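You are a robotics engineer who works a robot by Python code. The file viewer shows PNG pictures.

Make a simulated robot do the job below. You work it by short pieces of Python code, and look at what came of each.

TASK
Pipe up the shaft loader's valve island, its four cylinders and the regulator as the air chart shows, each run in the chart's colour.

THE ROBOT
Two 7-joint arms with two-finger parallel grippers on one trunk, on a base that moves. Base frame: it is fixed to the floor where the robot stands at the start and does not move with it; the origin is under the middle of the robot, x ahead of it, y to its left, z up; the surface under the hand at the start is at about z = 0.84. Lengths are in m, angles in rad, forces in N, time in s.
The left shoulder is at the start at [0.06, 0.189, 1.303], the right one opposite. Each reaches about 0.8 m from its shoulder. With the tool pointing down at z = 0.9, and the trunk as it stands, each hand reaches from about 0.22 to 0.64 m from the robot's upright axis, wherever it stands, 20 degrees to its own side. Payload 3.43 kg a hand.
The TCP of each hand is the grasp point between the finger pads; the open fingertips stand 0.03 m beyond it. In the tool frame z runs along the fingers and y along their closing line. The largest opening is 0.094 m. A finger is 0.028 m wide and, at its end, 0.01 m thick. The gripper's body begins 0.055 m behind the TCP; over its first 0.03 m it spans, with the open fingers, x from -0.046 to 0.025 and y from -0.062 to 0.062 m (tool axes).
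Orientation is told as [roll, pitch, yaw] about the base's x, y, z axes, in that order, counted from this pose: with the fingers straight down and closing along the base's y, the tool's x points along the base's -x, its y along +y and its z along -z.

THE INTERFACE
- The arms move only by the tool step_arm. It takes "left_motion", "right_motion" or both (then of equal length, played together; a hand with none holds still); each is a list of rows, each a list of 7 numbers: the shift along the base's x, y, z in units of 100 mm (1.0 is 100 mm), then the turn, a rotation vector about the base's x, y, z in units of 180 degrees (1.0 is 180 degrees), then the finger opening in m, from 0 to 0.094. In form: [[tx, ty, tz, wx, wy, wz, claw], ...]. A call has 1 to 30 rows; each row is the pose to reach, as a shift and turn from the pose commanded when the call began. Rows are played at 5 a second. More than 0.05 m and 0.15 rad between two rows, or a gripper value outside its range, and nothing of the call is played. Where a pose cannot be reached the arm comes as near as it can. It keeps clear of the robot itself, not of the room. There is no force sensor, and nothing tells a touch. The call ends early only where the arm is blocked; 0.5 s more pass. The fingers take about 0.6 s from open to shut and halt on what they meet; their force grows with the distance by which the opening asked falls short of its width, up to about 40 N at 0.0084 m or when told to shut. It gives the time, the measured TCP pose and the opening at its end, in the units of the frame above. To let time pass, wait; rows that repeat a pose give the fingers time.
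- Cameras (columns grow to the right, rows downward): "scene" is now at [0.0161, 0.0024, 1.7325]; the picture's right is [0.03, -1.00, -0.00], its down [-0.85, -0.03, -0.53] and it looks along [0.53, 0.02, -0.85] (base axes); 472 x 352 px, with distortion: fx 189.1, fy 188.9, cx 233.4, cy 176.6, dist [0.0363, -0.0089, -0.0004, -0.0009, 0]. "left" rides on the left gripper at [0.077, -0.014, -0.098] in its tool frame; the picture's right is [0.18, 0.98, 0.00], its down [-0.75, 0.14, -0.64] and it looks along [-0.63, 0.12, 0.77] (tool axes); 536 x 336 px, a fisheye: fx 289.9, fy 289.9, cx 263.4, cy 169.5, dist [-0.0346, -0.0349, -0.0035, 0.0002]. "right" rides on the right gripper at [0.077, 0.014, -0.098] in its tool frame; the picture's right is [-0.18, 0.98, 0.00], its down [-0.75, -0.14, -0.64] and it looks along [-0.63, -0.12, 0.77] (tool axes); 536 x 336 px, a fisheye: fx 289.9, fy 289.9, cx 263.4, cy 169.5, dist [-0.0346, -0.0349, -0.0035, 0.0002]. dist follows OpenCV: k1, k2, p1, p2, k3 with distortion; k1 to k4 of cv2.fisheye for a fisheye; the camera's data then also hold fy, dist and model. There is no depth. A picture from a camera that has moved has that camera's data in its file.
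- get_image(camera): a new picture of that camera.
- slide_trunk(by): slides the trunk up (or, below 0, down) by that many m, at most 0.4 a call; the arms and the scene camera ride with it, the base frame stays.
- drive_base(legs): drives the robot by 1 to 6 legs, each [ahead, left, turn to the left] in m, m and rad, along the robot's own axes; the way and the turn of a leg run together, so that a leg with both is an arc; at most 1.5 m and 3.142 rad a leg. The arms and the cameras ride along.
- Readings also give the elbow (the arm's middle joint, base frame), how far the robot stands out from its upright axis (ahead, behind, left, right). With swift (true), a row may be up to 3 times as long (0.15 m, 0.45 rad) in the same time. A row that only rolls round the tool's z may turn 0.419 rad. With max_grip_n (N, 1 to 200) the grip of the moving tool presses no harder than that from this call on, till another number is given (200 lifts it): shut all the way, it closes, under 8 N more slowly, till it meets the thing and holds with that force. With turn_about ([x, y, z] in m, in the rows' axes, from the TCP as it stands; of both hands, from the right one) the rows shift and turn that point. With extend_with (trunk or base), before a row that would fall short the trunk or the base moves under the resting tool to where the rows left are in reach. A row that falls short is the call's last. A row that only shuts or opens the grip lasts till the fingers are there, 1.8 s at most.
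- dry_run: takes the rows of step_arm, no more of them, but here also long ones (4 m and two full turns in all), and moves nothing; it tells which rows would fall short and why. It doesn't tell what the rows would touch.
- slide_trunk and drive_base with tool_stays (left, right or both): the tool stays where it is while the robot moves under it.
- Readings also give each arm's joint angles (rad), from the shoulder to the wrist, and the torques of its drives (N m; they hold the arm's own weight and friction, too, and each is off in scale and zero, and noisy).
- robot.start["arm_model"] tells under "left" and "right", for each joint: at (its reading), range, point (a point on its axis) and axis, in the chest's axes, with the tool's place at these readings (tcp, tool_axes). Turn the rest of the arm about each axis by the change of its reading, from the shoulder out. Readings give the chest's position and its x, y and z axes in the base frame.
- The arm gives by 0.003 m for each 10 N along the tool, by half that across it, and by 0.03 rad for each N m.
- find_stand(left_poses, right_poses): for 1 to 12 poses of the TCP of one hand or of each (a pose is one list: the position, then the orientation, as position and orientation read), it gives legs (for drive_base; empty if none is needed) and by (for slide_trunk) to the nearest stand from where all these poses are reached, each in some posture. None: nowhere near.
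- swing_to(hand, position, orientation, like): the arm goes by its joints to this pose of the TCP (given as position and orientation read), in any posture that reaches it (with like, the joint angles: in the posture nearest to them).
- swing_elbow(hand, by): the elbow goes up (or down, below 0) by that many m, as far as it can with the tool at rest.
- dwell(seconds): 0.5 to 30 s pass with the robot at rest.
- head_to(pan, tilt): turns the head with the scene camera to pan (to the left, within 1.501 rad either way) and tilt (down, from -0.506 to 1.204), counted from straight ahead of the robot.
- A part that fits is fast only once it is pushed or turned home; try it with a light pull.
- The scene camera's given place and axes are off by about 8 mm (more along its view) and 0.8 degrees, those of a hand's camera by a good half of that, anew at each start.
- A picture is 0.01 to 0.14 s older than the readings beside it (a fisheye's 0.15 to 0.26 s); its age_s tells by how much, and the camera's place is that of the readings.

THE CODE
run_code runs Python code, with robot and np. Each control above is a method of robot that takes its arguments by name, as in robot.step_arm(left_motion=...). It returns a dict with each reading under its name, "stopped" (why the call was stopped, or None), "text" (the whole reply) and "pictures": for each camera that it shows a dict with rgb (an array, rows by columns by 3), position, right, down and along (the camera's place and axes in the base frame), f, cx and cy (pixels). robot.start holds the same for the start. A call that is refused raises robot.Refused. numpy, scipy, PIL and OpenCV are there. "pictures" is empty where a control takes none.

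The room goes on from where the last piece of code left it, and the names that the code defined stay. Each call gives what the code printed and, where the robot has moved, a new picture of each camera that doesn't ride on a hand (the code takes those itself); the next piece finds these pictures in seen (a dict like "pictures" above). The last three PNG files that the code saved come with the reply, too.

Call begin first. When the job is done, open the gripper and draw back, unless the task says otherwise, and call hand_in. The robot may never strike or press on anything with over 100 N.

Request:
begin()

```text
The code runs in /workdir/runs/start0.
time: 0.0
left_position: [0.3865, 0.1463, 1.196]
left_orientation: [-0.001, 0.001, 0.001]
left_finger_gap: 0.0939
left_joint angles: [-0.127, 0.244, 0.154, 2.066, 0.0, 0.679, 0.127]
left_joint torques: [0.27, -9.29, -7.29, -3.88, 0.13, 0.02, 0.02]
left_elbow: [0.1916, 0.1753, 1.59]
right_position: [0.3114, -0.1624, 1.1919]
right_orientation: [0.0, 0.003, -0.001]
right_finger_gap: 0.0939
right_joint angles: [-0.106, -0.003, 0.271, 2.302, 0.0, 0.572, 0.106]
right_joint torques: [0.04, -5.2, -6.04, -2.51, -0.04, -0.12, 0.01]
right_elbow: [0.1368, -0.1804, 1.606]
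trunk travel left (down, up): [-0.875, 0.115]
robot x, y, heading: [0.0023, -0.003, -0.005]
stands out: [0.434, 0.23, 0.262, 0.261]
chest position: [0.0007, -0.0005, 1.3022]
chest axes: [[1.0, 0.0, -0.001], [0.0, 1.0, 0.0], [0.001, 0.0, 1.0]]
head pan, tilt: [0.033, 1.012]
at 0 s; pictures: scene
```

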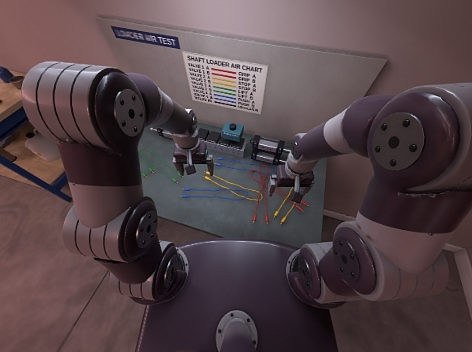

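```python
from PIL import Image
import cv2, json
print(robot.start.keys())
print(robot.start['text'] if 'text' in robot.start else '')
print(robot.start['arm_model'])
def save(p,name,s=2):
    im=Image.fromarray(p['rgb']); im=im.resize((int(im.width*s),int(im.height*s)),Image.LANCZOS); im.save(name)
for c in ['scene','left','right']:
    r=robot.get_image(camera=c)
    p=r['pictures'][c]
    print({k:v for k,v in p.items() if k!='rgb'})
    save(p,c+'.png',3 if c=='scene' else 2.5)
```

```text
dict_keys(['stopped', 'text', 'time', 'left_position', 'left_orientation', 'left_finger_gap', 'left_joint angles', 'left_joint torques', 'left_elbow', 'right_position', 'right_orientation', 'right_finger_gap', 'right_joint angles', 'right_joint torques', 'right_elbow', 'trunk travel left (down, up)', 'robot x, y, heading', 'stands out', 'chest position', 'chest axes', 'head pan, tilt', 'pictures', 'arm_model'])
time: 0.0
left_position: [0.3865, 0.1463, 1.196]
left_orientation: [-0.001, 0.001, 0.001]
left_finger_gap: 0.0939
left_joint angles: [-0.127, 0.244, 0.154, 2.066, 0.0, 0.679, 0.127]
left_joint torques: [0.27, -9.29, -7.29, -3.88, 0.13, 0.02, 0.02]
left_elbow: [0.1916, 0.1753, 1.59]
right_position: [0.3114, -0.1624, 1.1919]
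right_orientation: [0.0, 0.003, -0.001]
right_finger_gap: 0.0939
right_joint angles: [-0.106, -0.003, 0.271, 2.302, 0.0, 0.572, 0.106]
right_joint torques: [0.04, -5.2, -6.04, -2.51, -0.04, -0.12, 0.01]
right_elbow: [0.1368, -0.1804, 1.606]
trunk travel left (down, up): [-0.875, 0.115]
robot x, y, heading: [0.0023, -0.003, -0.005]
stands out: [0.434, 0.23, 0.262, 0.261]
chest position: [0.0007, -0.0005, 1.3022]
chest axes: [[1.0, 0.0, -0.001], [0.0, 1.0, 0.0], [0.001, 0.0, 1.0]]
head pan, tilt: [0.033, 1.012]
{'left': {'at': [-0.12741, 0.244, 0.15324, 2.0663, -0.00017, 0.67823, 0.12741], 'range': [[-2.25147, 2.25147], [-0.31416, 2.70526], [-0.45379, 1.65806], [0.03491, 2.56563], [-2.86234, 2.86234], [-2.00713, 0.95993], [-3.00197, 3.00197]], 'point': [[0.0588, 0.1889, -0.0995], [0.0587, 0.1889, 0.0005], [0.0966, 0.184, 0.1545], [0.1891, 0.1722, 0.2876], [0.2698, 0.1618, 0.242], [0.3844, 0.1472, 0.0989], [0.3844, 0.1472, 0.0289]], 'axis': [[-0.001, 0.0, 1.0], [0.127, 0.9919, 0.0001], [0.127, 0.9919, 0.0001], [0.127, 0.9919, 0.0001], [-0.6229, 0.0797, 0.7782], [0.1271, 0.9919, 0.0001], [-0.0009, 0.0, 1.0]], 'slides': [False, False, False, False, False, False, False], 'tcp': [0.3845, 0.1472, -0.1061], 'tool_axes': [[-1.0, 0.0, -0.0009], [0.0, 1.0, 0.0], [0.0009, 0.0, -1.0]]}, 'right': {'at': [-0.10612, -0.00262, 0.26965, 2.30244, 0.0, 0.57229, 0.10594], 'range': [[-2.25147, 2.25147], [-0.31416, 2.70526], [-0.45379, 1.65806], [0.03491, 2.56563], [-2.86234, 2.86234], [-2.00713, 0.95993], [-3.00197, 3.00197]], 'point': [[0.0588, -0.1888, -0.0995], [0.0587, -0.1888, 0.0005], [0.0581, -0.1888, 0.1592], [0.1329, -0.1808, 0.3033], [0.2085, -0.1728, 0.2494], [0.3077, -0.1622, 0.0948], [0.3078, -0.1622, 0.0248]], 'axis': [[0.001, 0.0, -1.0], [-0.1059, 0.9944, -0.0002], [-0.1059, 0.9944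, -0.0002], [-0.1059, 0.9944, -0.0002], [0.5393, 0.0573, -0.8402], [-0.1059, 0.9944, -0.0002], [0.0009, -0.0001, -1.0]], 'slides': [False, False, False, False, False, False, False], 'tcp': [0.3079, -0.1622, -0.1102], 'tool_axes': [[-1.0, -0.0001, -0.0009], [-0.0001, 1.0, -0.0001], [0.0009, -0.0001, -1.0]]}}
{'position': array([0.0161, 0.0024, 1.7325]), 'right': array([ 3.360e-02, -9.994e-01, -1.000e-04]), 'down': array([-0.8478, -0.0284, -0.5295]), 'along': array([ 0.5292,  0.0178, -0.8483]), 'f': 189.1, 'cx': 233.4, 'cy': 176.6, 'fy': 188.9, 'dist': array([ 0.0363, -0.0089, -0.0004, -0.0009,  0.    ]), 'model': 'radial', 'age_s': 0.127}
{'position': array([0.3112, 0.1329, 1.2929]), 'right': array([-1.838e-01,  9.830e-01,  3.000e-04]), 'down': array([0.7544, 0.1409, 0.6411]), 'along': array([ 0.6301,  0.1181, -0.7675]), 'f': 289.9, 'cx': 263.4, 'cy': 169.5, 'fy': 289.9, 'dist': array([-0.0346, -0.0349, -0.0035,  0.0002]), 'model': 'fisheye', 'age_s': 0.216}
{'position': array([ 0.2346, -0.1489,  1.2888]), 'right': array([ 1.841e-01,  9.829e-01, -7.000e-04]), 'down': array([ 0.7544, -0.1409,  0.6411]), 'along': array([ 0.63  , -0.1186, -0.7675]), 'f': 289.9, 'cx': 263.4, 'cy': 169.5, 'fy': 289.9, 'dist': array([-0.0346, -0.0349, -0.0035,  0.0002]), 'model': 'fisheye', 'age_s': 0.204}
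at 0 s; pictures: scene.png, left.png, right.png
```

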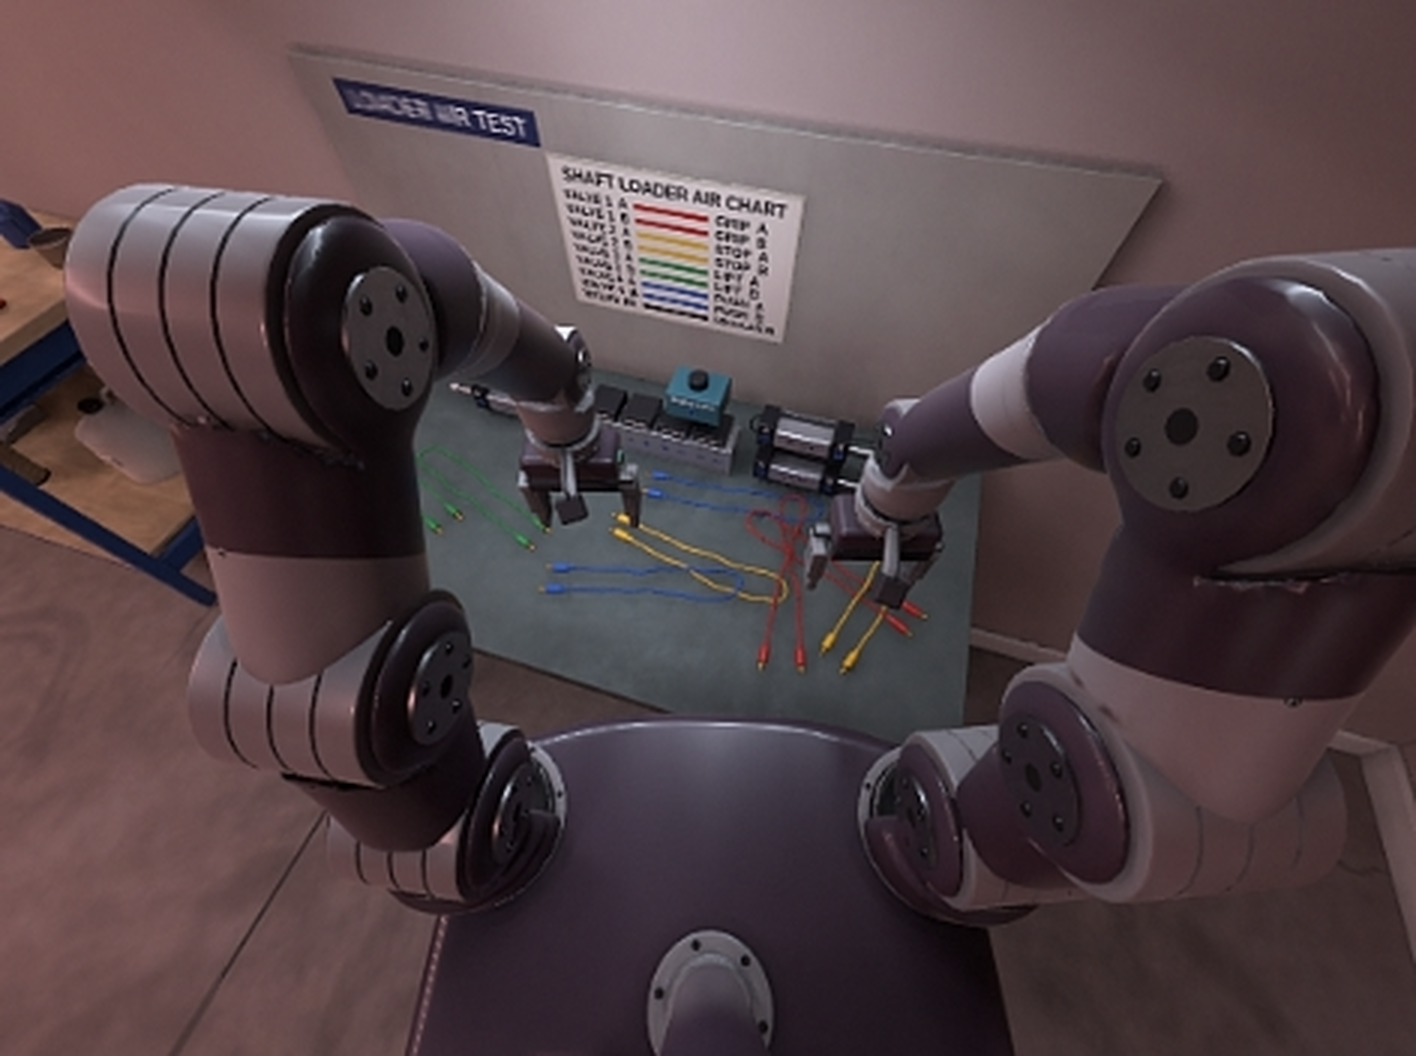

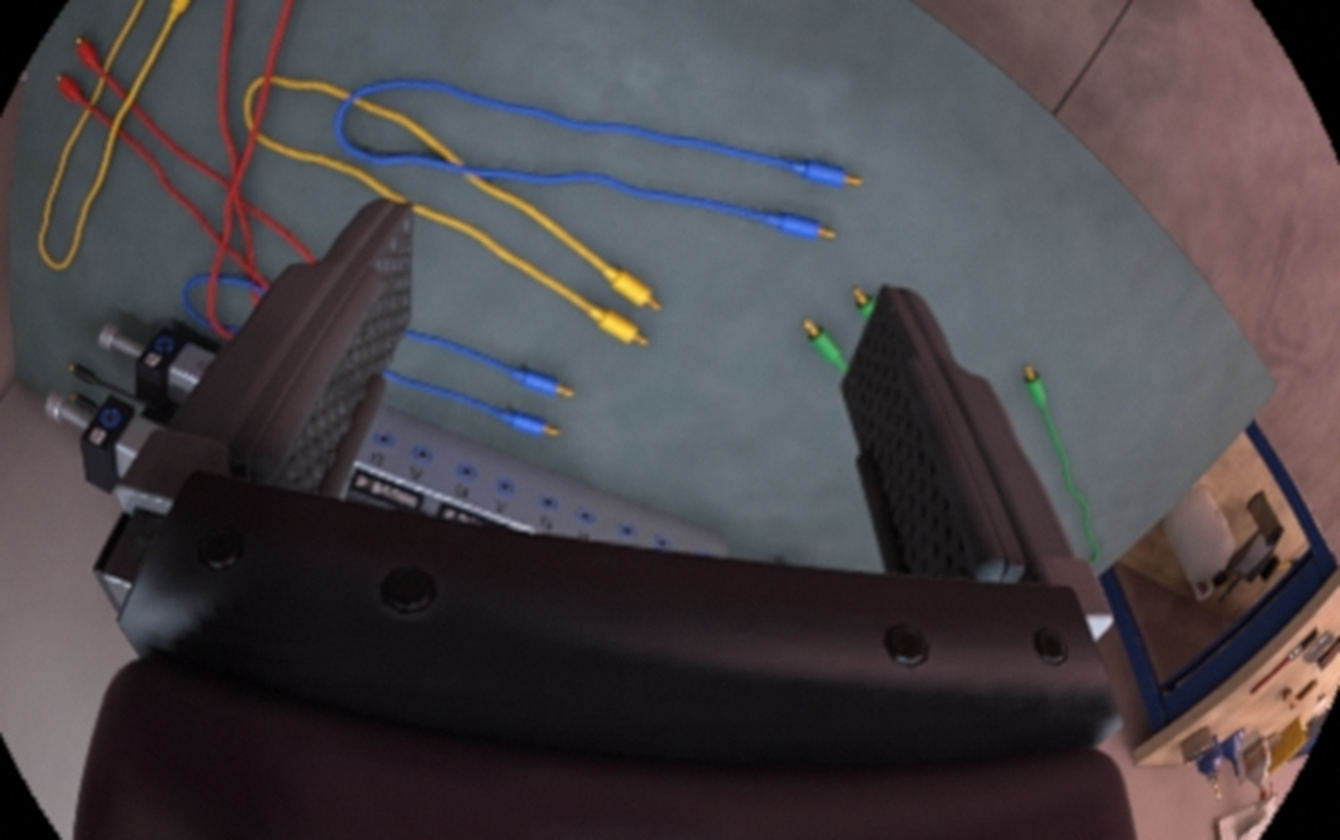

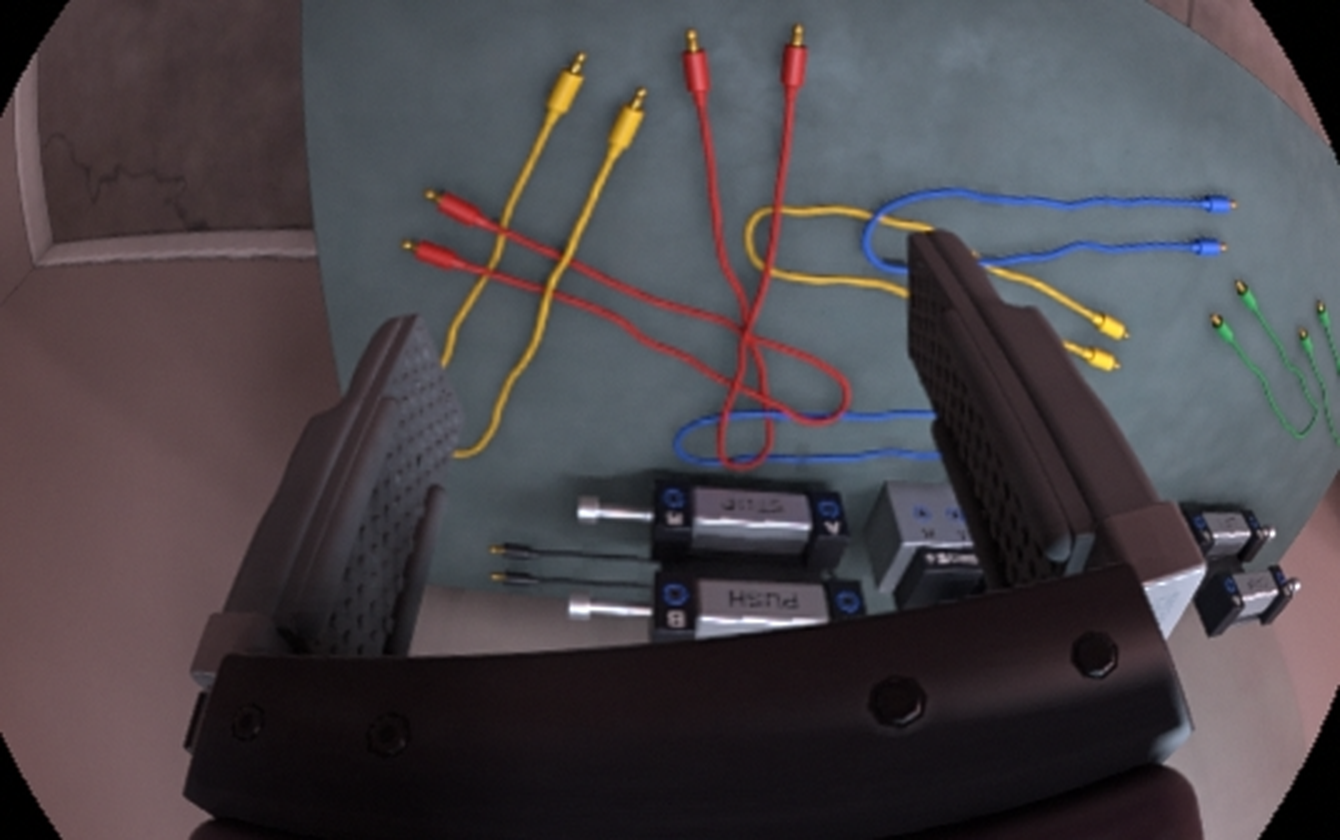

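```python
lib = r'''
import numpy as np, cv2, pickle
from PIL import Image, ImageDraw
from scipy.spatial.transform import Rotation as Rot
R0=np.diag([-1.,1,-1])
def o2R(o): return Rot.from_euler('xyz',o).as_matrix()@R0
def R2o(R): return Rot.from_matrix(R@R0.T).as_euler('xyz')
def unit(v):
    v=np.asarray(v,float); return v/np.linalg.norm(v)
def camR(p):
    M=np.stack([p['right'],p['down'],p['along']],1)
    U,_,Vt=np.linalg.svd(M); return U@Vt
def proj(p,X):
    X=np.asarray(X,float); sh=X.shape[:-1]
    c=(X.reshape(-1,3)-p['position'])@camR(p)
    d=p['dist']
    if p['model']=='fisheye':
        r=np.hypot(c[:,0],c[:,1]); th=np.arctan2(r,c[:,2])
        thd=th*(1+d[0]*th**2+d[1]*th**4+d[2]*th**6+d[3]*th**8)
        s=thd/np.maximum(r,1e-12)
        u=p['f']*c[:,0]*s+p['cx']; v=p['fy']*c[:,1]*s+p['cy']
        bad=th>1.3
    else:
        x=c[:,0]/c[:,2]; y=c[:,1]/c[:,2]; r2=x*x+y*y
        k=1+d[0]*r2+d[1]*r2**2+d[4]*r2**3
        u=p['f']*(x*k+2*d[2]*x*y+d[3]*(r2+2*x*x))+p['cx']; v=p['fy']*(y*k+d[2]*(r2+2*y*y)+2*d[3]*x*y)+p['cy']
        bad=(c[:,2]<=0)|(r2>4)
    u=np.where(bad,-1e4,u); v=np.where(bad,-1e4,v)
    return np.stack([u,v],1).reshape(sh+(2,))
def ray(p,uv):
    x=(uv[0]-p['cx'])/p['f']; y=(uv[1]-p['cy'])/p['fy']; d=p['dist']
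    if p['model']=='fisheye':
        thd=np.hypot(x,y); th=thd
        for i in range(30): th=thd/(1+d[0]*th**2+d[1]*th**4+d[2]*th**6+d[3]*th**8)
        c=np.array([x/max(thd,1e-12)*np.sin(th),y/max(thd,1e-12)*np.sin(th),np.cos(th)])
    else:
        K=np.eye(3); q=cv2.undistortPoints(np.array([[[x,y]]]),K,np.array(d))[0,0]
        c=unit([q[0],q[1],1])
    return camR(p)@c
def onz(p,uv,z):
    r=ray(p,uv); return p['position']+r*(z-p['position'][2])/r[2]
def onplane(p,uv,P,n):
    r=ray(p,uv); return p['position']+r*np.dot(np.asarray(P)-p['position'],n)/np.dot(r,n)
def tri(obs):
    A=np.zeros((3,3)); b=np.zeros(3)
    for p,uv in obs:
        r=ray(p,uv); M=np.eye(3)-np.outer(r,r); A+=M; b+=M@p['position']
    X=np.linalg.solve(A,b)
    return X,[np.round(proj(p,X)-np.array(uv),2) for p,uv in obs]
def warp(p,O,ex,ey,w,h,res):
    j,i=np.meshgrid(np.arange(w),np.arange(h))
    X=np.asarray(O)+j[...,None]*res*np.asarray(ex)+i[...,None]*res*np.asarray(ey)
    uv=proj(p,X).astype(np.float32)
    return cv2.remap(p['rgb'],uv[...,0],uv[...,1],cv2.INTER_CUBIC)
def gam(a,g=0.75):
    return (255*(a/255.)**g).astype(np.uint8)
def top(p,z,x0,x1,y0,y1,res=0.001,grid=0.05,g=0.8):
    w=int((y1-y0)/res); h=int((x1-x0)/res)
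    a=gam(warp(p,[x1,y1,z],[0,-1,0],[-1,0,0],w,h,res),g).copy()
    if grid:
        for x in np.arange(np.ceil(x0/grid)*grid,x1,grid):
            i=int(round((x1-x)/res)); cv2.putText(a,'%.2f'%x,(0,i+4),0,0.4,(255,255,255),1)
            for y in np.arange(np.ceil(y0/grid)*grid,y1,grid):
                j=int(round((y1-y)/res)); cv2.drawMarker(a,(j,i),(255,255,255),cv2.MARKER_CROSS,5,1)
        for y in np.arange(np.ceil(y0/grid)*grid,y1,grid):
            j=int(round((y1-y)/res)); cv2.putText(a,'%.2f'%y,(j-16,12),0,0.4,(255,255,255),1)
    return a
def sv(a,name): Image.fromarray(a).save(name)
def show(p,name,s=2.5,flip=True,g=0.8,box=None):
    a=gam(p['rgb'],g)
    if box is not None: a=a[box[1]:box[3],box[0]:box[2]]
    a=cv2.resize(a,None,fx=s,fy=s,interpolation=cv2.INTER_CUBIC)
    if flip: a=a[::-1,::-1]
    sv(np.ascontiguousarray(a),name)
'''
open('lib.py','w').write(lib); exec(lib)
P={}
for c in ['scene','left','right']:
    P[c]=robot.get_image(camera=c)['pictures'][c]
for c in P: sv(top(P[c],0.845,0.15,0.95,-0.6,0.7,0.001),'t_'+c+'.png')
import time
```

```text
at 0 s; pictures: t_scene.png, t_left.png, t_right.png
```

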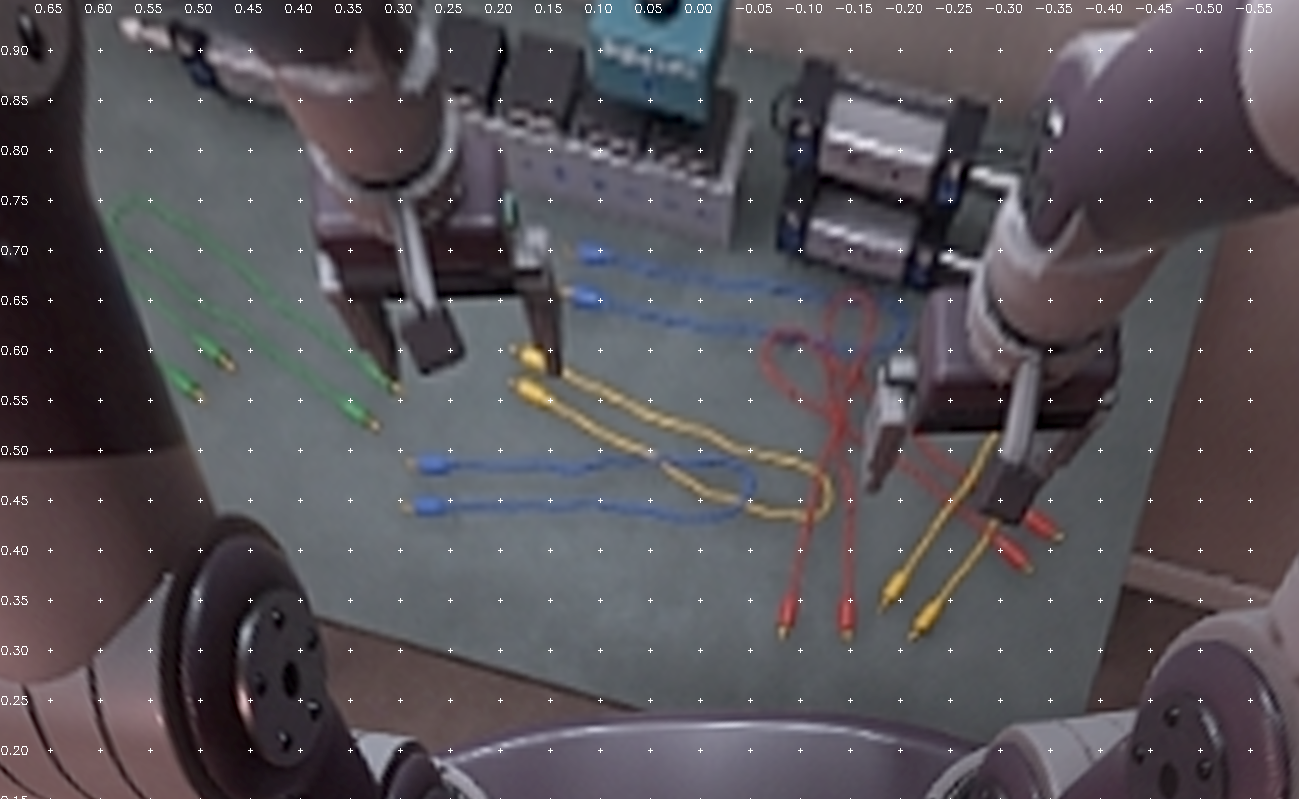

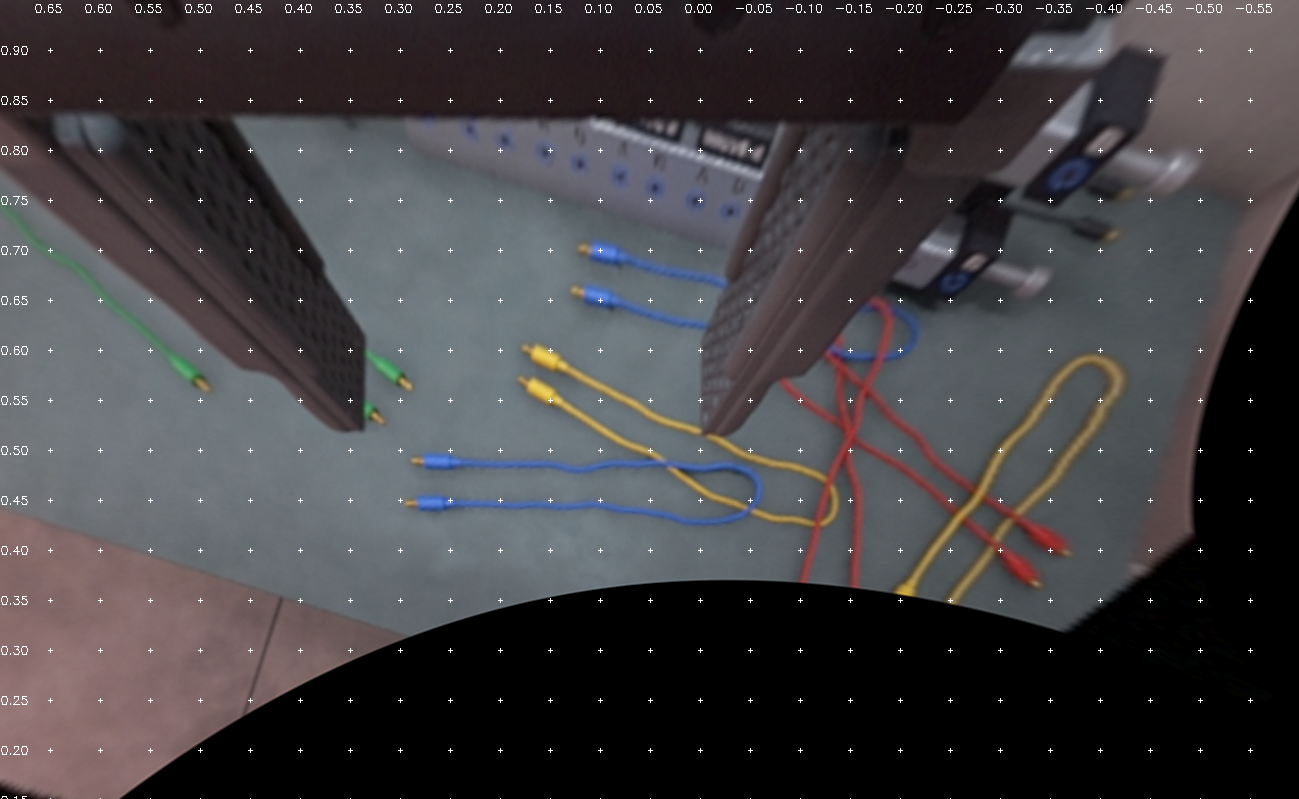

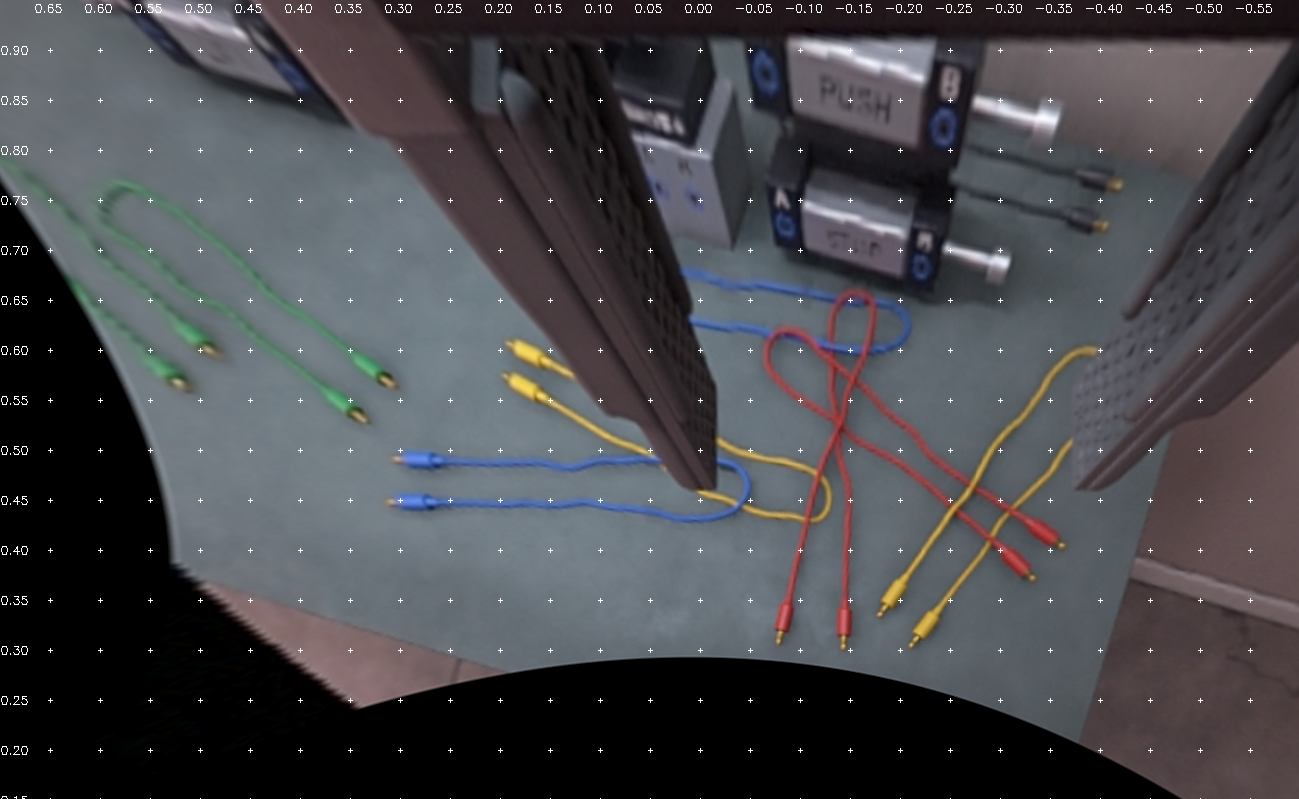

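```python
lib2=r'''
S={'last':robot.start}
LOG=[]
def upd(r):
    S['last']=r
    if r.get('stopped'): print('STOPPED:',r['stopped'])
    return r
def pose(h):
    r=S['last']; return np.array(r[h+'_position']),o2R(r[h+'_orientation'])
def gap(h): return S['last'][h+'_finger_gap']
def Rt(yaw=0,pitch=0,roll=0):
    # degrees; pitch>0 tilts fingers forward
    return Rot.from_euler('xyz',np.radians([roll,-pitch,yaw])).as_matrix()@R0
def sync(h):
    p,R=pose(h); CMD[h][0]=p; CMD[h][1]=R
def mkrows(h,wps,step=0.03,astep=0.12):
    p0,Ra=CMD[h][0],CMD[h][1]; g0=CMD[h][2]
    seq=[]; p=p0; R=Ra; g=g0
    for w in wps:
        q=p if w[0] is None else np.array(w[0],float); Q=R if w[1] is None else w[1]
        gg=g if len(w)<3 or w[2] is None else w[2]
        rv=Rot.from_matrix(Q@R.T).as_rotvec()
        n=max(1,int(np.ceil(np.linalg.norm(q-p)/step-1e-6)),int(np.ceil(np.linalg.norm(rv)/astep-1e-6)))
        for i in range(1,n+1):
            seq.append((p+(q-p)*i/n,Rot.from_rotvec(rv*i/n).as_matrix()@R,gg))
        p,R,g=q,Q,gg
    return seq
def torows(h,seq):
    p0,Ra=CMD[h][0],CMD[h][1]
    return [[float(x) for x in list((p-p0)*10)+list(Rot.from_matrix(R@Ra.T).as_rotvec()/np.pi)+[g]] for p,R,g in seq]
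def play(seqs,**kw):
    n=max(len(s) for s in seqs.values())
    seqs={h:s+[s[-1]]*(n-len(s)) for h,s in seqs.items()}
    r=None
    for i in range(0,n,30):
        a={h+'_motion':torows(h,s[i:i+30]) for h,s in seqs.items()}
        r=upd(robot.step_arm(**a,**kw))
        bad=bool(r.get('stopped'))
        for h,s in seqs.items():
            e=s[i:i+30][-1]; CMD[h]=[e[0],e[1],e[2]]
            p,R=pose(h); dp=np.linalg.norm(p-e[0]); da=np.linalg.norm(Rot.from_matrix(R@e[1].T).as_rotvec())
            if dp>0.012 or da>0.08 or bad:
                print('OFF',h,np.round(p-e[0],4),round(da,3)); bad=True
        if bad:
            print(r['text'])
            for h in seqs: sync(h)
            S['ok']=False
            return r
    S['ok']=True
    return r
def go(h,p=None,R=None,g=None,step=0.03,astep=0.12,**kw):
    return play({h:mkrows(h,[(p,R,g)],step,astep)},**kw)
def path(h,wps,step=0.03,astep=0.12,**kw):
    return play({h:mkrows(h,wps,step,astep)},**kw)
def dry(h,wps):
    seq=[]; p,R,g=CMD[h]
    for w in wps:
        p=p if w[0] is None else np.array(w[0],float); R=R if w[1] is None else w[1]
        seq.append((p,R,g))
    return robot.dry_run(**{h+'_motion':torows(h,seq)})['text']
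def pic(c):
    r=robot.get_image(camera=c); p=r['pictures'][c]
    if c!='scene':
        p['tcp'],p['R']=pose(c); p['gap']=gap(c)
    p['cam']=c; p['base']=S['last'].get('robot x, y, heading'); p['id']=len(LOG); LOG.append(p); return p
def st(h):
    p,R=pose(h); r=S['last']
    print(h,np.round(p,4),np.round(np.degrees(R2o(R)),1),'gap',gap(h),'err',np.round((p-CMD[h][0])*1000,1),'q',r[h+'_joint angles'],'t',r['time'])
'''
open('lib2.py','w').write(lib2); exec(lib2)
CMD={h:[*pose(h),0.094] for h in ['left','right']}
print(dry('left',[([0.55,0.2,1.15],Rt(-16,60))]))
print(dry('right',[([0.50,-0.2,1.10],Rt(-16,45))]))
```

```text
every row is in reach
every row is in reach
at 0 s; pictures: scene
```

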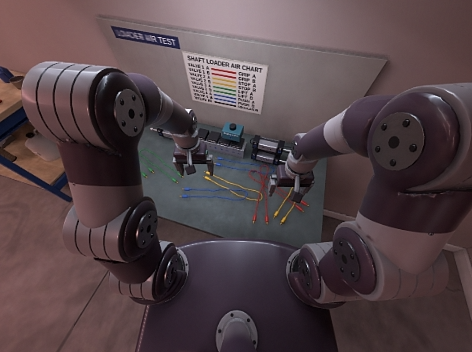

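```python
play({'left':mkrows('left',[([0.55,0.2,1.15],Rt(-16,60))]),'right':mkrows('right',[([0.50,-0.16,1.10],Rt(-16,35))])})
st('left');st('right')
a=pic('left');b=pic('right');show(a,'l.png');show(b,'r.png')
```

```text
left [0.5492 0.2009 1.1511] [  0.1 -60.  -15.9] gap 0.0939 err [-0.8  0.9  1.1] q [0.187, -0.222, 1.55, 1.145, 2.229, 0.51, -2.539] t 3.2
right [ 0.4975 -0.1586  1.0983] [ -0.1 -35.  -15.9] gap 0.0939 err [-2.5  1.4 -1.7] q [-0.19, -0.159, 1.398, 1.248, -1.229, 0.279, 1.607] t 3.2
at 3 s; pictures: scene, l.png, r.png
```

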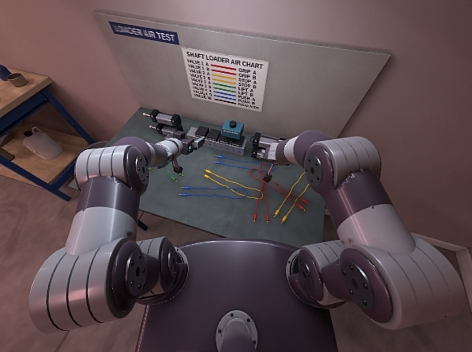

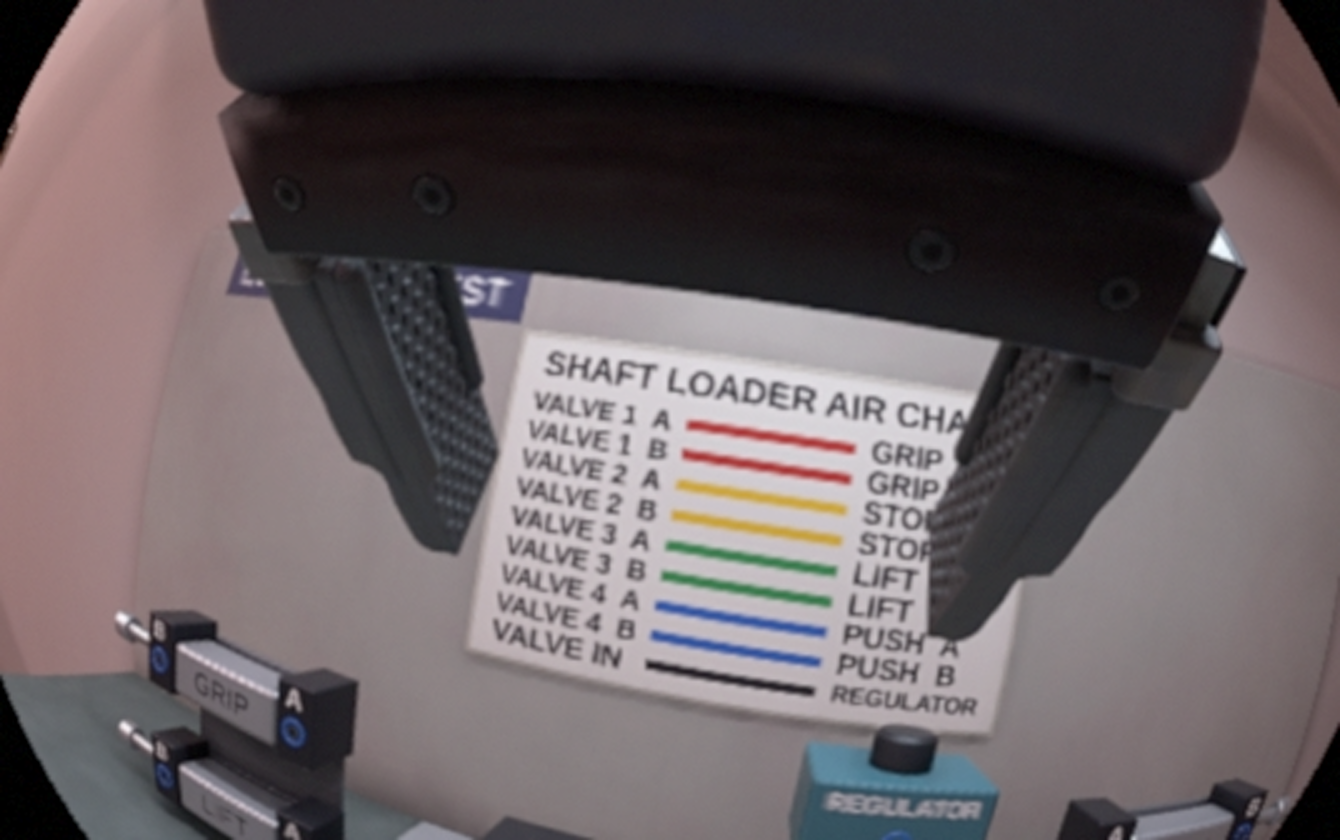

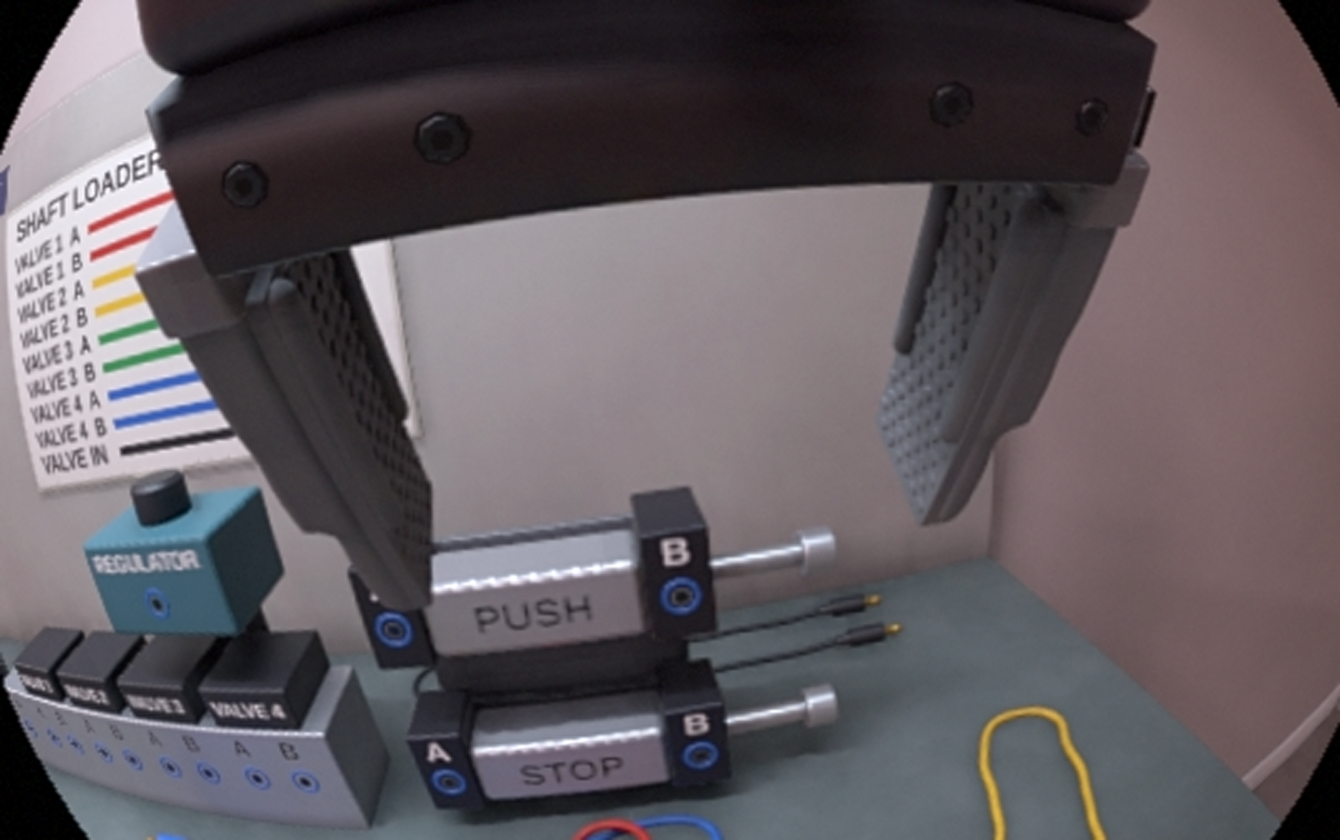

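```python
go('left',[0.57,0.14,1.15],Rt(-16,60)); c1=pic('left'); show(c1,'l0.png')
go('left',[0.60,0.16,1.04],Rt(-16,35)); st('left'); c2=pic('left'); show(c2,'l1.png')
go('left',[0.64,0.38,1.08],Rt(-10,35)); st('left'); c3=pic('left'); show(c3,'l2.png')
```

```text
left [0.5972 0.1604 1.0385] [  0.1 -35.  -15.8] gap 0.0939 err [-2.8  0.4 -1.5] q [0.007, 0.614, 0.737, 1.251, 1.888, 0.168, -2.128] t 5.8
left [0.6407 0.3796 1.0791] [  0.1 -35.  -10.2] gap 0.0939 err [ 0.7 -0.4 -0.9] q [0.424, 1.038, 0.045, 1.278, 0.935, 0.412, -1.405] t 8.5
at 9 s; pictures: scene, l0.png, l1.png, l2.png
```

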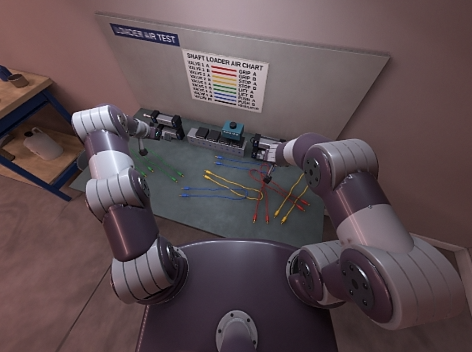

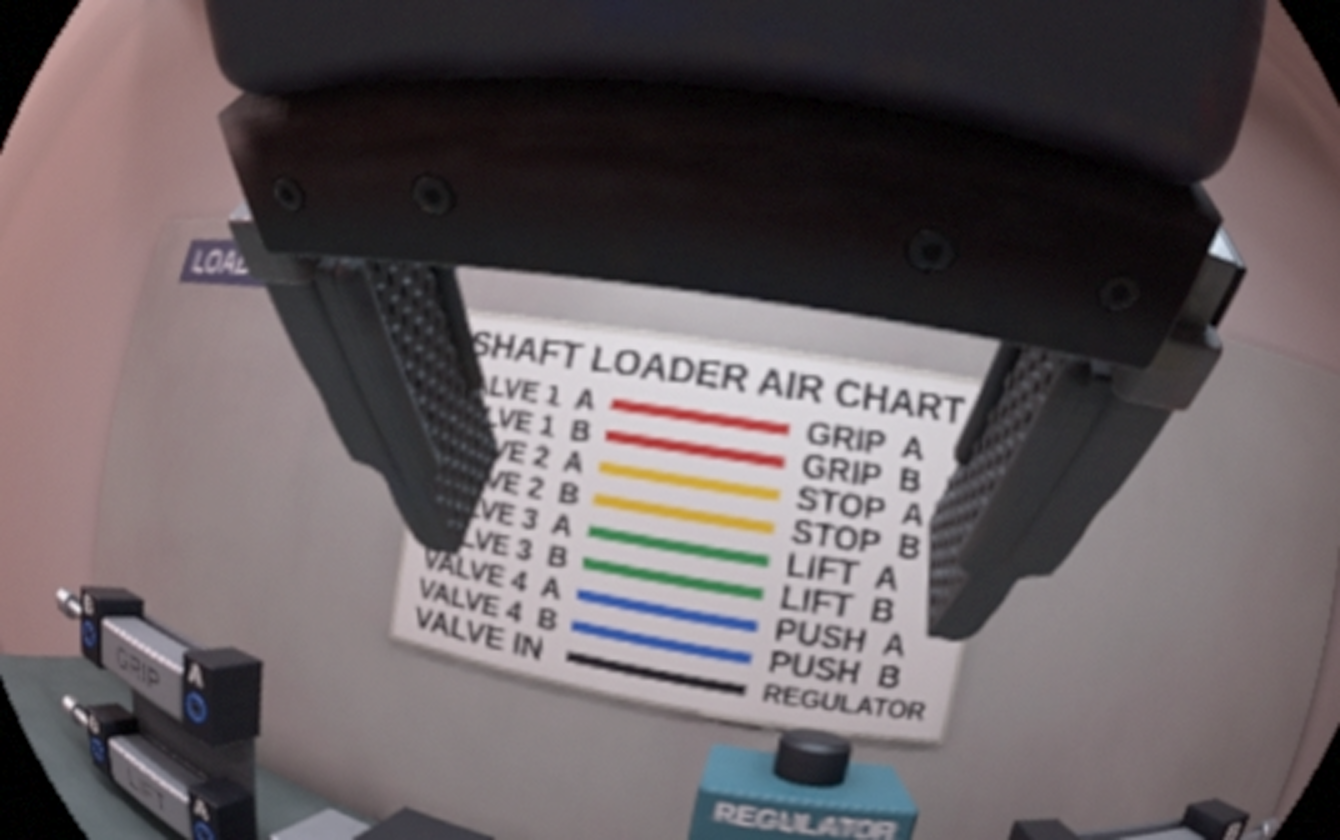

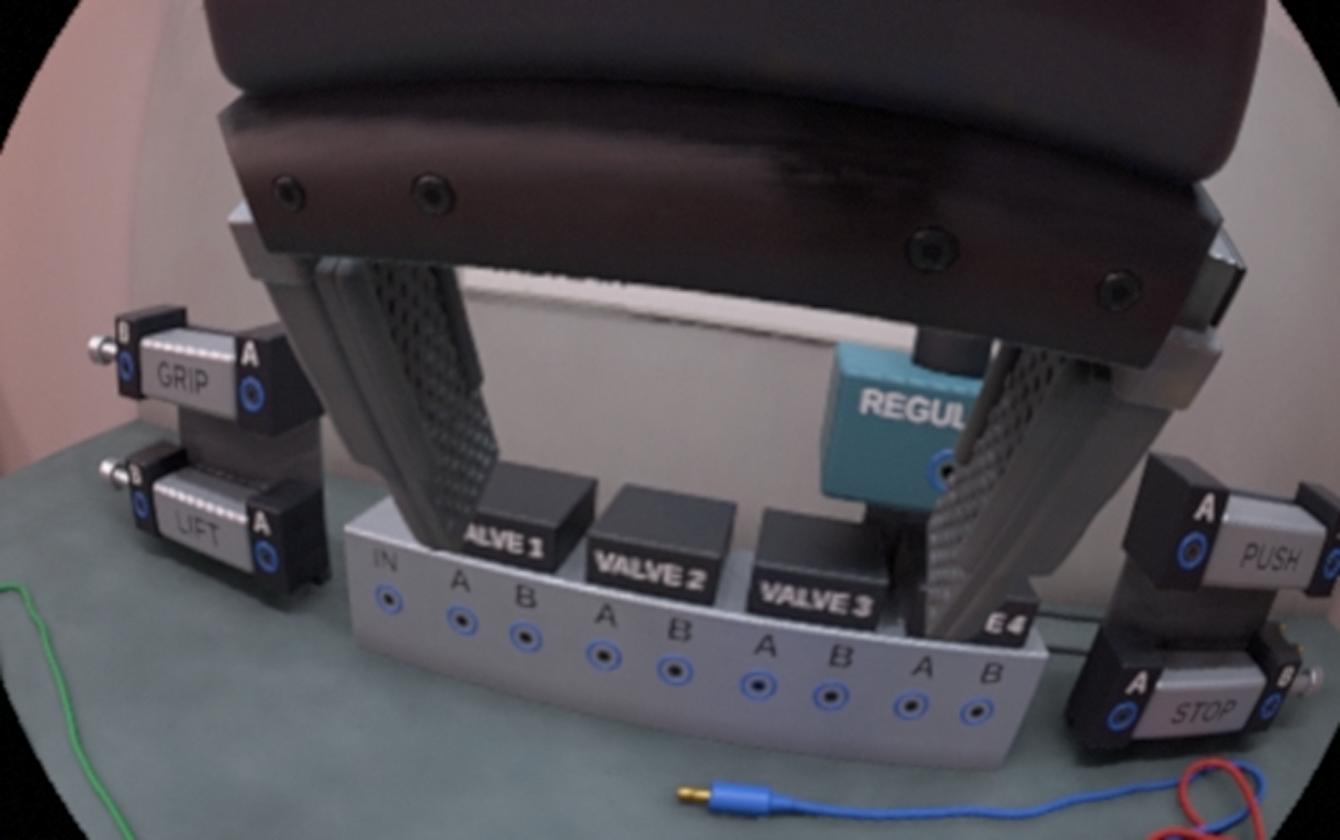

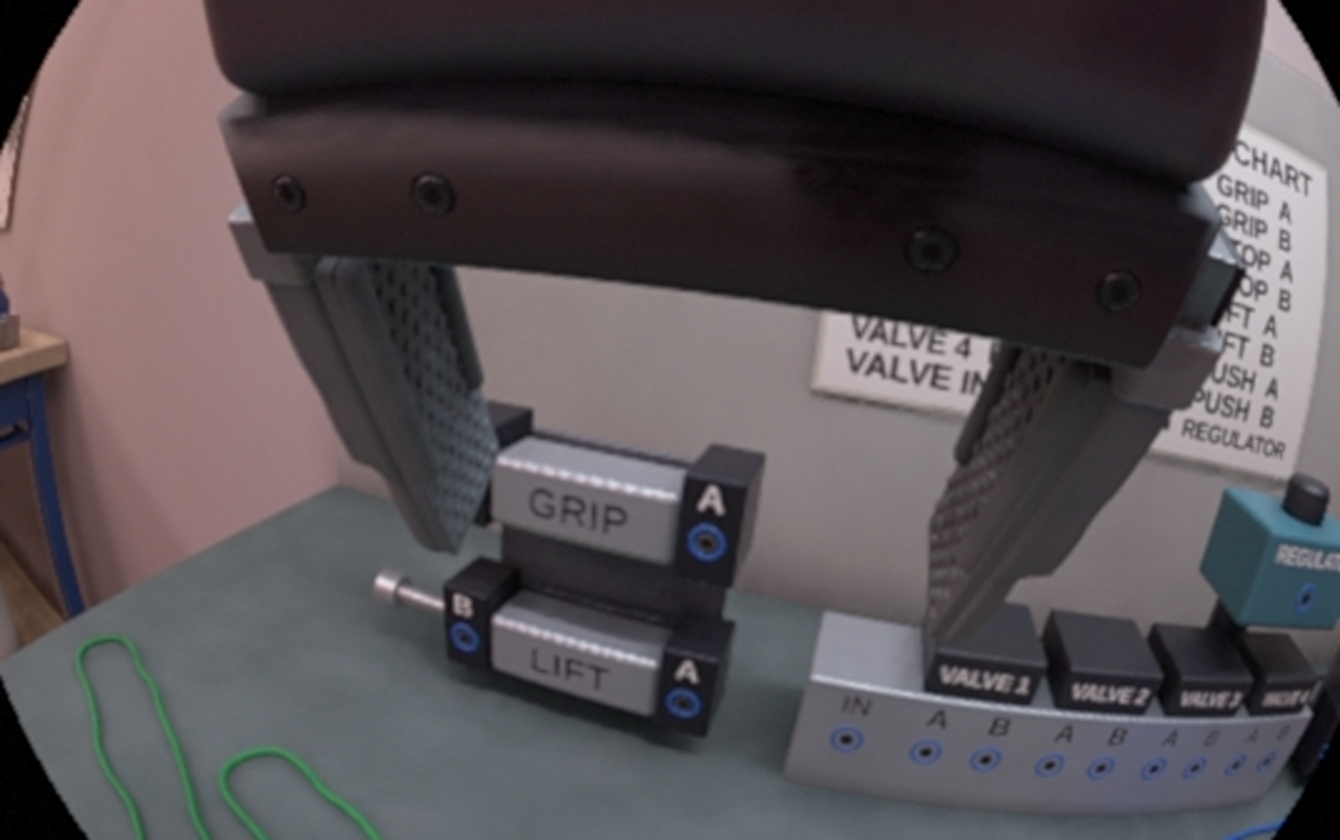

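```python
def D(X,Y,s=2.5): return np.array([535-((X+.5)/s-.5),335-((Y+.5)/s-.5)])
obs={
'IN':[(c2,D(388,598)),(c3,D(846,739))],
'1A':[(c2,D(462,620)),(c3,D(926,751))],
'1B':[(c2,D(525,636)),(c3,D(985,759))],
'2A':[(c2,D(603,655)),(c3,D(1049,765))],
'2B':[(c2,D(675,670)),(c3,D(1101,768))],
'3A':[(c2,D(758,685)),(c3,D(1154,769)),(b,D(171,767))],
'3B':[(c2,D(831,696)),(c3,D(1195,768)),(b,D(208,773))],
'4A':[(c2,D(911,705)),(c3,D(1236,765)),(b,D(258,778))],
'4B':[(c2,D(977,711)),(c3,D(1267,763)),(b,D(305,782))],
'GA':[(c2,D(252,394)),(c3,D(706,541)),(a,D(292,731)),(c1,D(196,708))],
'GB':[(c2,D(126,365)),(a,D(160,659)),(c1,D(90,633))],
'LA':[(c2,D(265,556)),(c3,D(683,703))],
'LB':[(c2,D(140,503)),(c3,D(464,636)),(a,D(165,775))],
'PA':[(c2,D(1192,551)),(b,D(394,629))],
'PB':[(c2,D(1333,562)),(b,D(680,596))],
'SA':[(c2,D(1123,716)),(b,D(448,781))],
'SB':[(c2,D(1271,706)),(b,D(701,755))],
'RG':[(c2,D(948,470)),(c3,D(1305,597)),(b,D(156,603))],
}
PORT={}
for k,o in obs.items():
    X,e=tri(o); PORT[k]=X; print(k,np.round(X,4),e)
names=['IN','1A','1B','2A','2B','3A','3B','4A','4B']
d=PORT['4B']-PORT['IN']; print(np.degrees(np.arctan2(d[1],d[0]))+90)
print([round(np.linalg.norm(PORT[names[i+1]]-PORT[names[i]]),4) for i in range(8)])
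print(tri([(b,D(866,604)),(P['right'],(np.array([499,576])+.5)/2.5-.5)]))
print(tri([(b,D(886,630)),(P['right'],(np.array([499,549])+.5)/2.5-.5)]))
print('rod ends',tri([(b,D(820,705)),(P['right'],(np.array([588,509])+.5)/2.5-.5)]),tri([(b,D(818,548)),(P['right'],(np.array([579,607])+.5)/2.5-.5)]))
print('corner',onz(b,D(990,556),0.84),onz(c3,D(340,486),0.84))
```

```text
IN [0.7947 0.2704 0.8781] [array([ 0.3 , -0.87]), array([-0.31,  0.88])]
1A [0.7826 0.2289 0.8772] [array([ 0.22, -0.66]), array([-0.22,  0.64])]
1B [0.7728 0.1966 0.8768] [array([ 0.3, -0.9]), array([-0.28,  0.83])]
2A [0.7616 0.1591 0.8759] [array([ 0.26, -0.83]), array([-0.24,  0.73])]
2B [0.7514 0.126  0.8755] [array([ 0.26, -0.86]), array([-0.24,  0.72])]
3A [0.7323 0.0953 0.8834] [array([3.4 , 0.91]), array([-1.86,  1.27]), array([-1.34, -1.52])]
3B [0.7222 0.0636 0.8833] [array([3.39, 0.91]), array([-1.81,  1.31]), array([-1.38, -1.64])]
4A [0.7118 0.0266 0.8825] [array([2.8, 0.8]), array([-1.51,  1.45]), array([-1.27, -1.89])]
4B [ 0.7013 -0.0049  0.8822] [array([2.47, 0.44]), array([-1.4 ,  1.85]), array([-1.22, -2.22])]
GA [0.8206 0.3527 0.9736] [array([ 0.61, -1.35]), array([-0.03,  0.43]), array([-0.96,  0.18]), array([0.37, 0.55])]
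GB [0.8567 0.4736 0.9762] [array([-0.07, -1.  ]), array([-0.69,  0.39]), array([0.64, 0.54])]
LA [0.8186 0.3532 0.8804] [array([ 0.26, -0.72]), array([-0.3,  0.8])]
LB [0.8564 0.4759 0.8823] [array([ 0.22, -0.87]), array([-0.36,  0.65]), array([0.03, 0.28])]
PA [ 0.676  -0.0884  0.9774] [array([0.02, 3.69]), array([-1.05, -3.6 ])]
PB [ 0.6403 -0.2118  0.9761] [array([-0.02,  2.88]), array([-1.09, -3.51])]
SA [ 0.6751 -0.0871  0.8849] [array([-0.04,  2.24]), array([-0.6 , -2.13])]
SB [ 0.6404 -0.2121  0.881 ] [array([-0.06,  2.01]), array([-0.74, -2.34])]
RG [0.7158 0.0392 0.9964] [array([3.76, 2.45]), array([-1.88,  1.88]), array([-1.96, -3.49])]
-18.735860214524934
[np.float64(0.0433), np.float64(0.0337), np.float64(0.0392), np.float64(0.0346), np.float64(0.037), np.float64(0.0332), np.float64(0.0385), np.float64(0.0332)]
(array([ 0.78028556, -0.42102764,  0.83151018]), [array([0.15, 0.24]), array([-0.06, -0.22])])
(array([ 0.73011627, -0.4012511 ,  0.8396157 ]), [array([0.03, 0.06]), array([-0.01, -0.05])])
rod ends (array([ 0.64602973, -0.28568752,  0.88137786]), [array([0.2 , 0.44]), array([-0.04, -0.33])]) (array([ 0.64814361, -0.28681053,  0.97825908]), [array([0.64, 0.8 ]), array([-0.27, -0.62])])
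corner [ 0.75737349 -0.5431692   0.84      ] [1.13381473 0.67804027 0.84      ]
at 9 s; pictures: none, as the robot has not moved
```

```python
play({'left':mkrows('left',[([0.42,0.25,1.17],Rt(-5,15))]),'right':mkrows('right',[([0.42,-0.2,1.17],Rt(-16,15))])})
st('left');st('right')
ims=[]
HS=[]
for pan,tilt in [(-1.4,0.8),(-0.7,0.8),(0.8,0.8),(1.45,0.8)]:
    upd(robot.head_to(pan=pan,tilt=tilt)); p=pic('scene'); HS.append(p); ims.append(cv2.resize(gam(p['rgb']),None,fx=1.6,fy=1.6,interpolation=cv2.INTER_CUBIC))
sv(np.vstack([np.hstack([ims[1],ims[0]]),np.hstack([ims[3],ims[2]])]),'room.png')
upd(robot.head_to(pan=0,tilt=1.0))
print(S['last']['text'])
```

```text
left [0.4199 0.2499 1.1704] [  0.  -14.8  -4.9] gap 0.0939 err [-0.1 -0.1  0.4] q [0.211, 0.328, 0.033, 2.217, 0.243, 0.325, -0.518] t 11.7
right [ 0.4169 -0.1998  1.1705] [ -0.2 -15.3 -16. ] gap 0.0939 err [-3.1  0.2  0.5] q [-0.016, 0.152, 0.312, 2.094, -0.246, 0.337, 0.518] t 11.7
time: 20.5
left_position: [0.42, 0.2499, 1.1704]
left_orientation: [0.0, -0.259, -0.086]
left_finger_gap: 0.0939
left_joint angles: [0.211, 0.326, 0.033, 2.217, 0.243, 0.325, -0.518]
left_joint torques: [0.27, -9.8, -6.93, -3.58, 0.16, -0.22, 0.01]
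left_elbow: [0.199, 0.2174, 1.5795]
right_position: [0.417, -0.1997, 1.1703]
right_orientation: [-0.005, -0.267, -0.279]
right_finger_gap: 0.0939
right_joint angles: [-0.016, 0.152, 0.312, 2.094, -0.246, 0.337, 0.518]
right_joint torques: [-0.1, -7.86, -7.29, -3.03, -0.06, -0.38, 0.0]
right_elbow: [0.1835, -0.1878, 1.5751]
trunk travel left (down, up): [-0.865, 0.125]
robot x, y, heading: [0.0023, -0.003, -0.005]
stands out: [0.453, 0.23, 0.314, 0.263]
chest position: [0.0016, 0.0001, 1.2927]
chest axes: [[1.0, 0.0, -0.0013], [0.0, 1.0, -0.0002], [0.0013, 0.0002, 1.0]]
head pan, tilt: [0.0, 1.002]
at 21 s; pictures: scene, room.png
```

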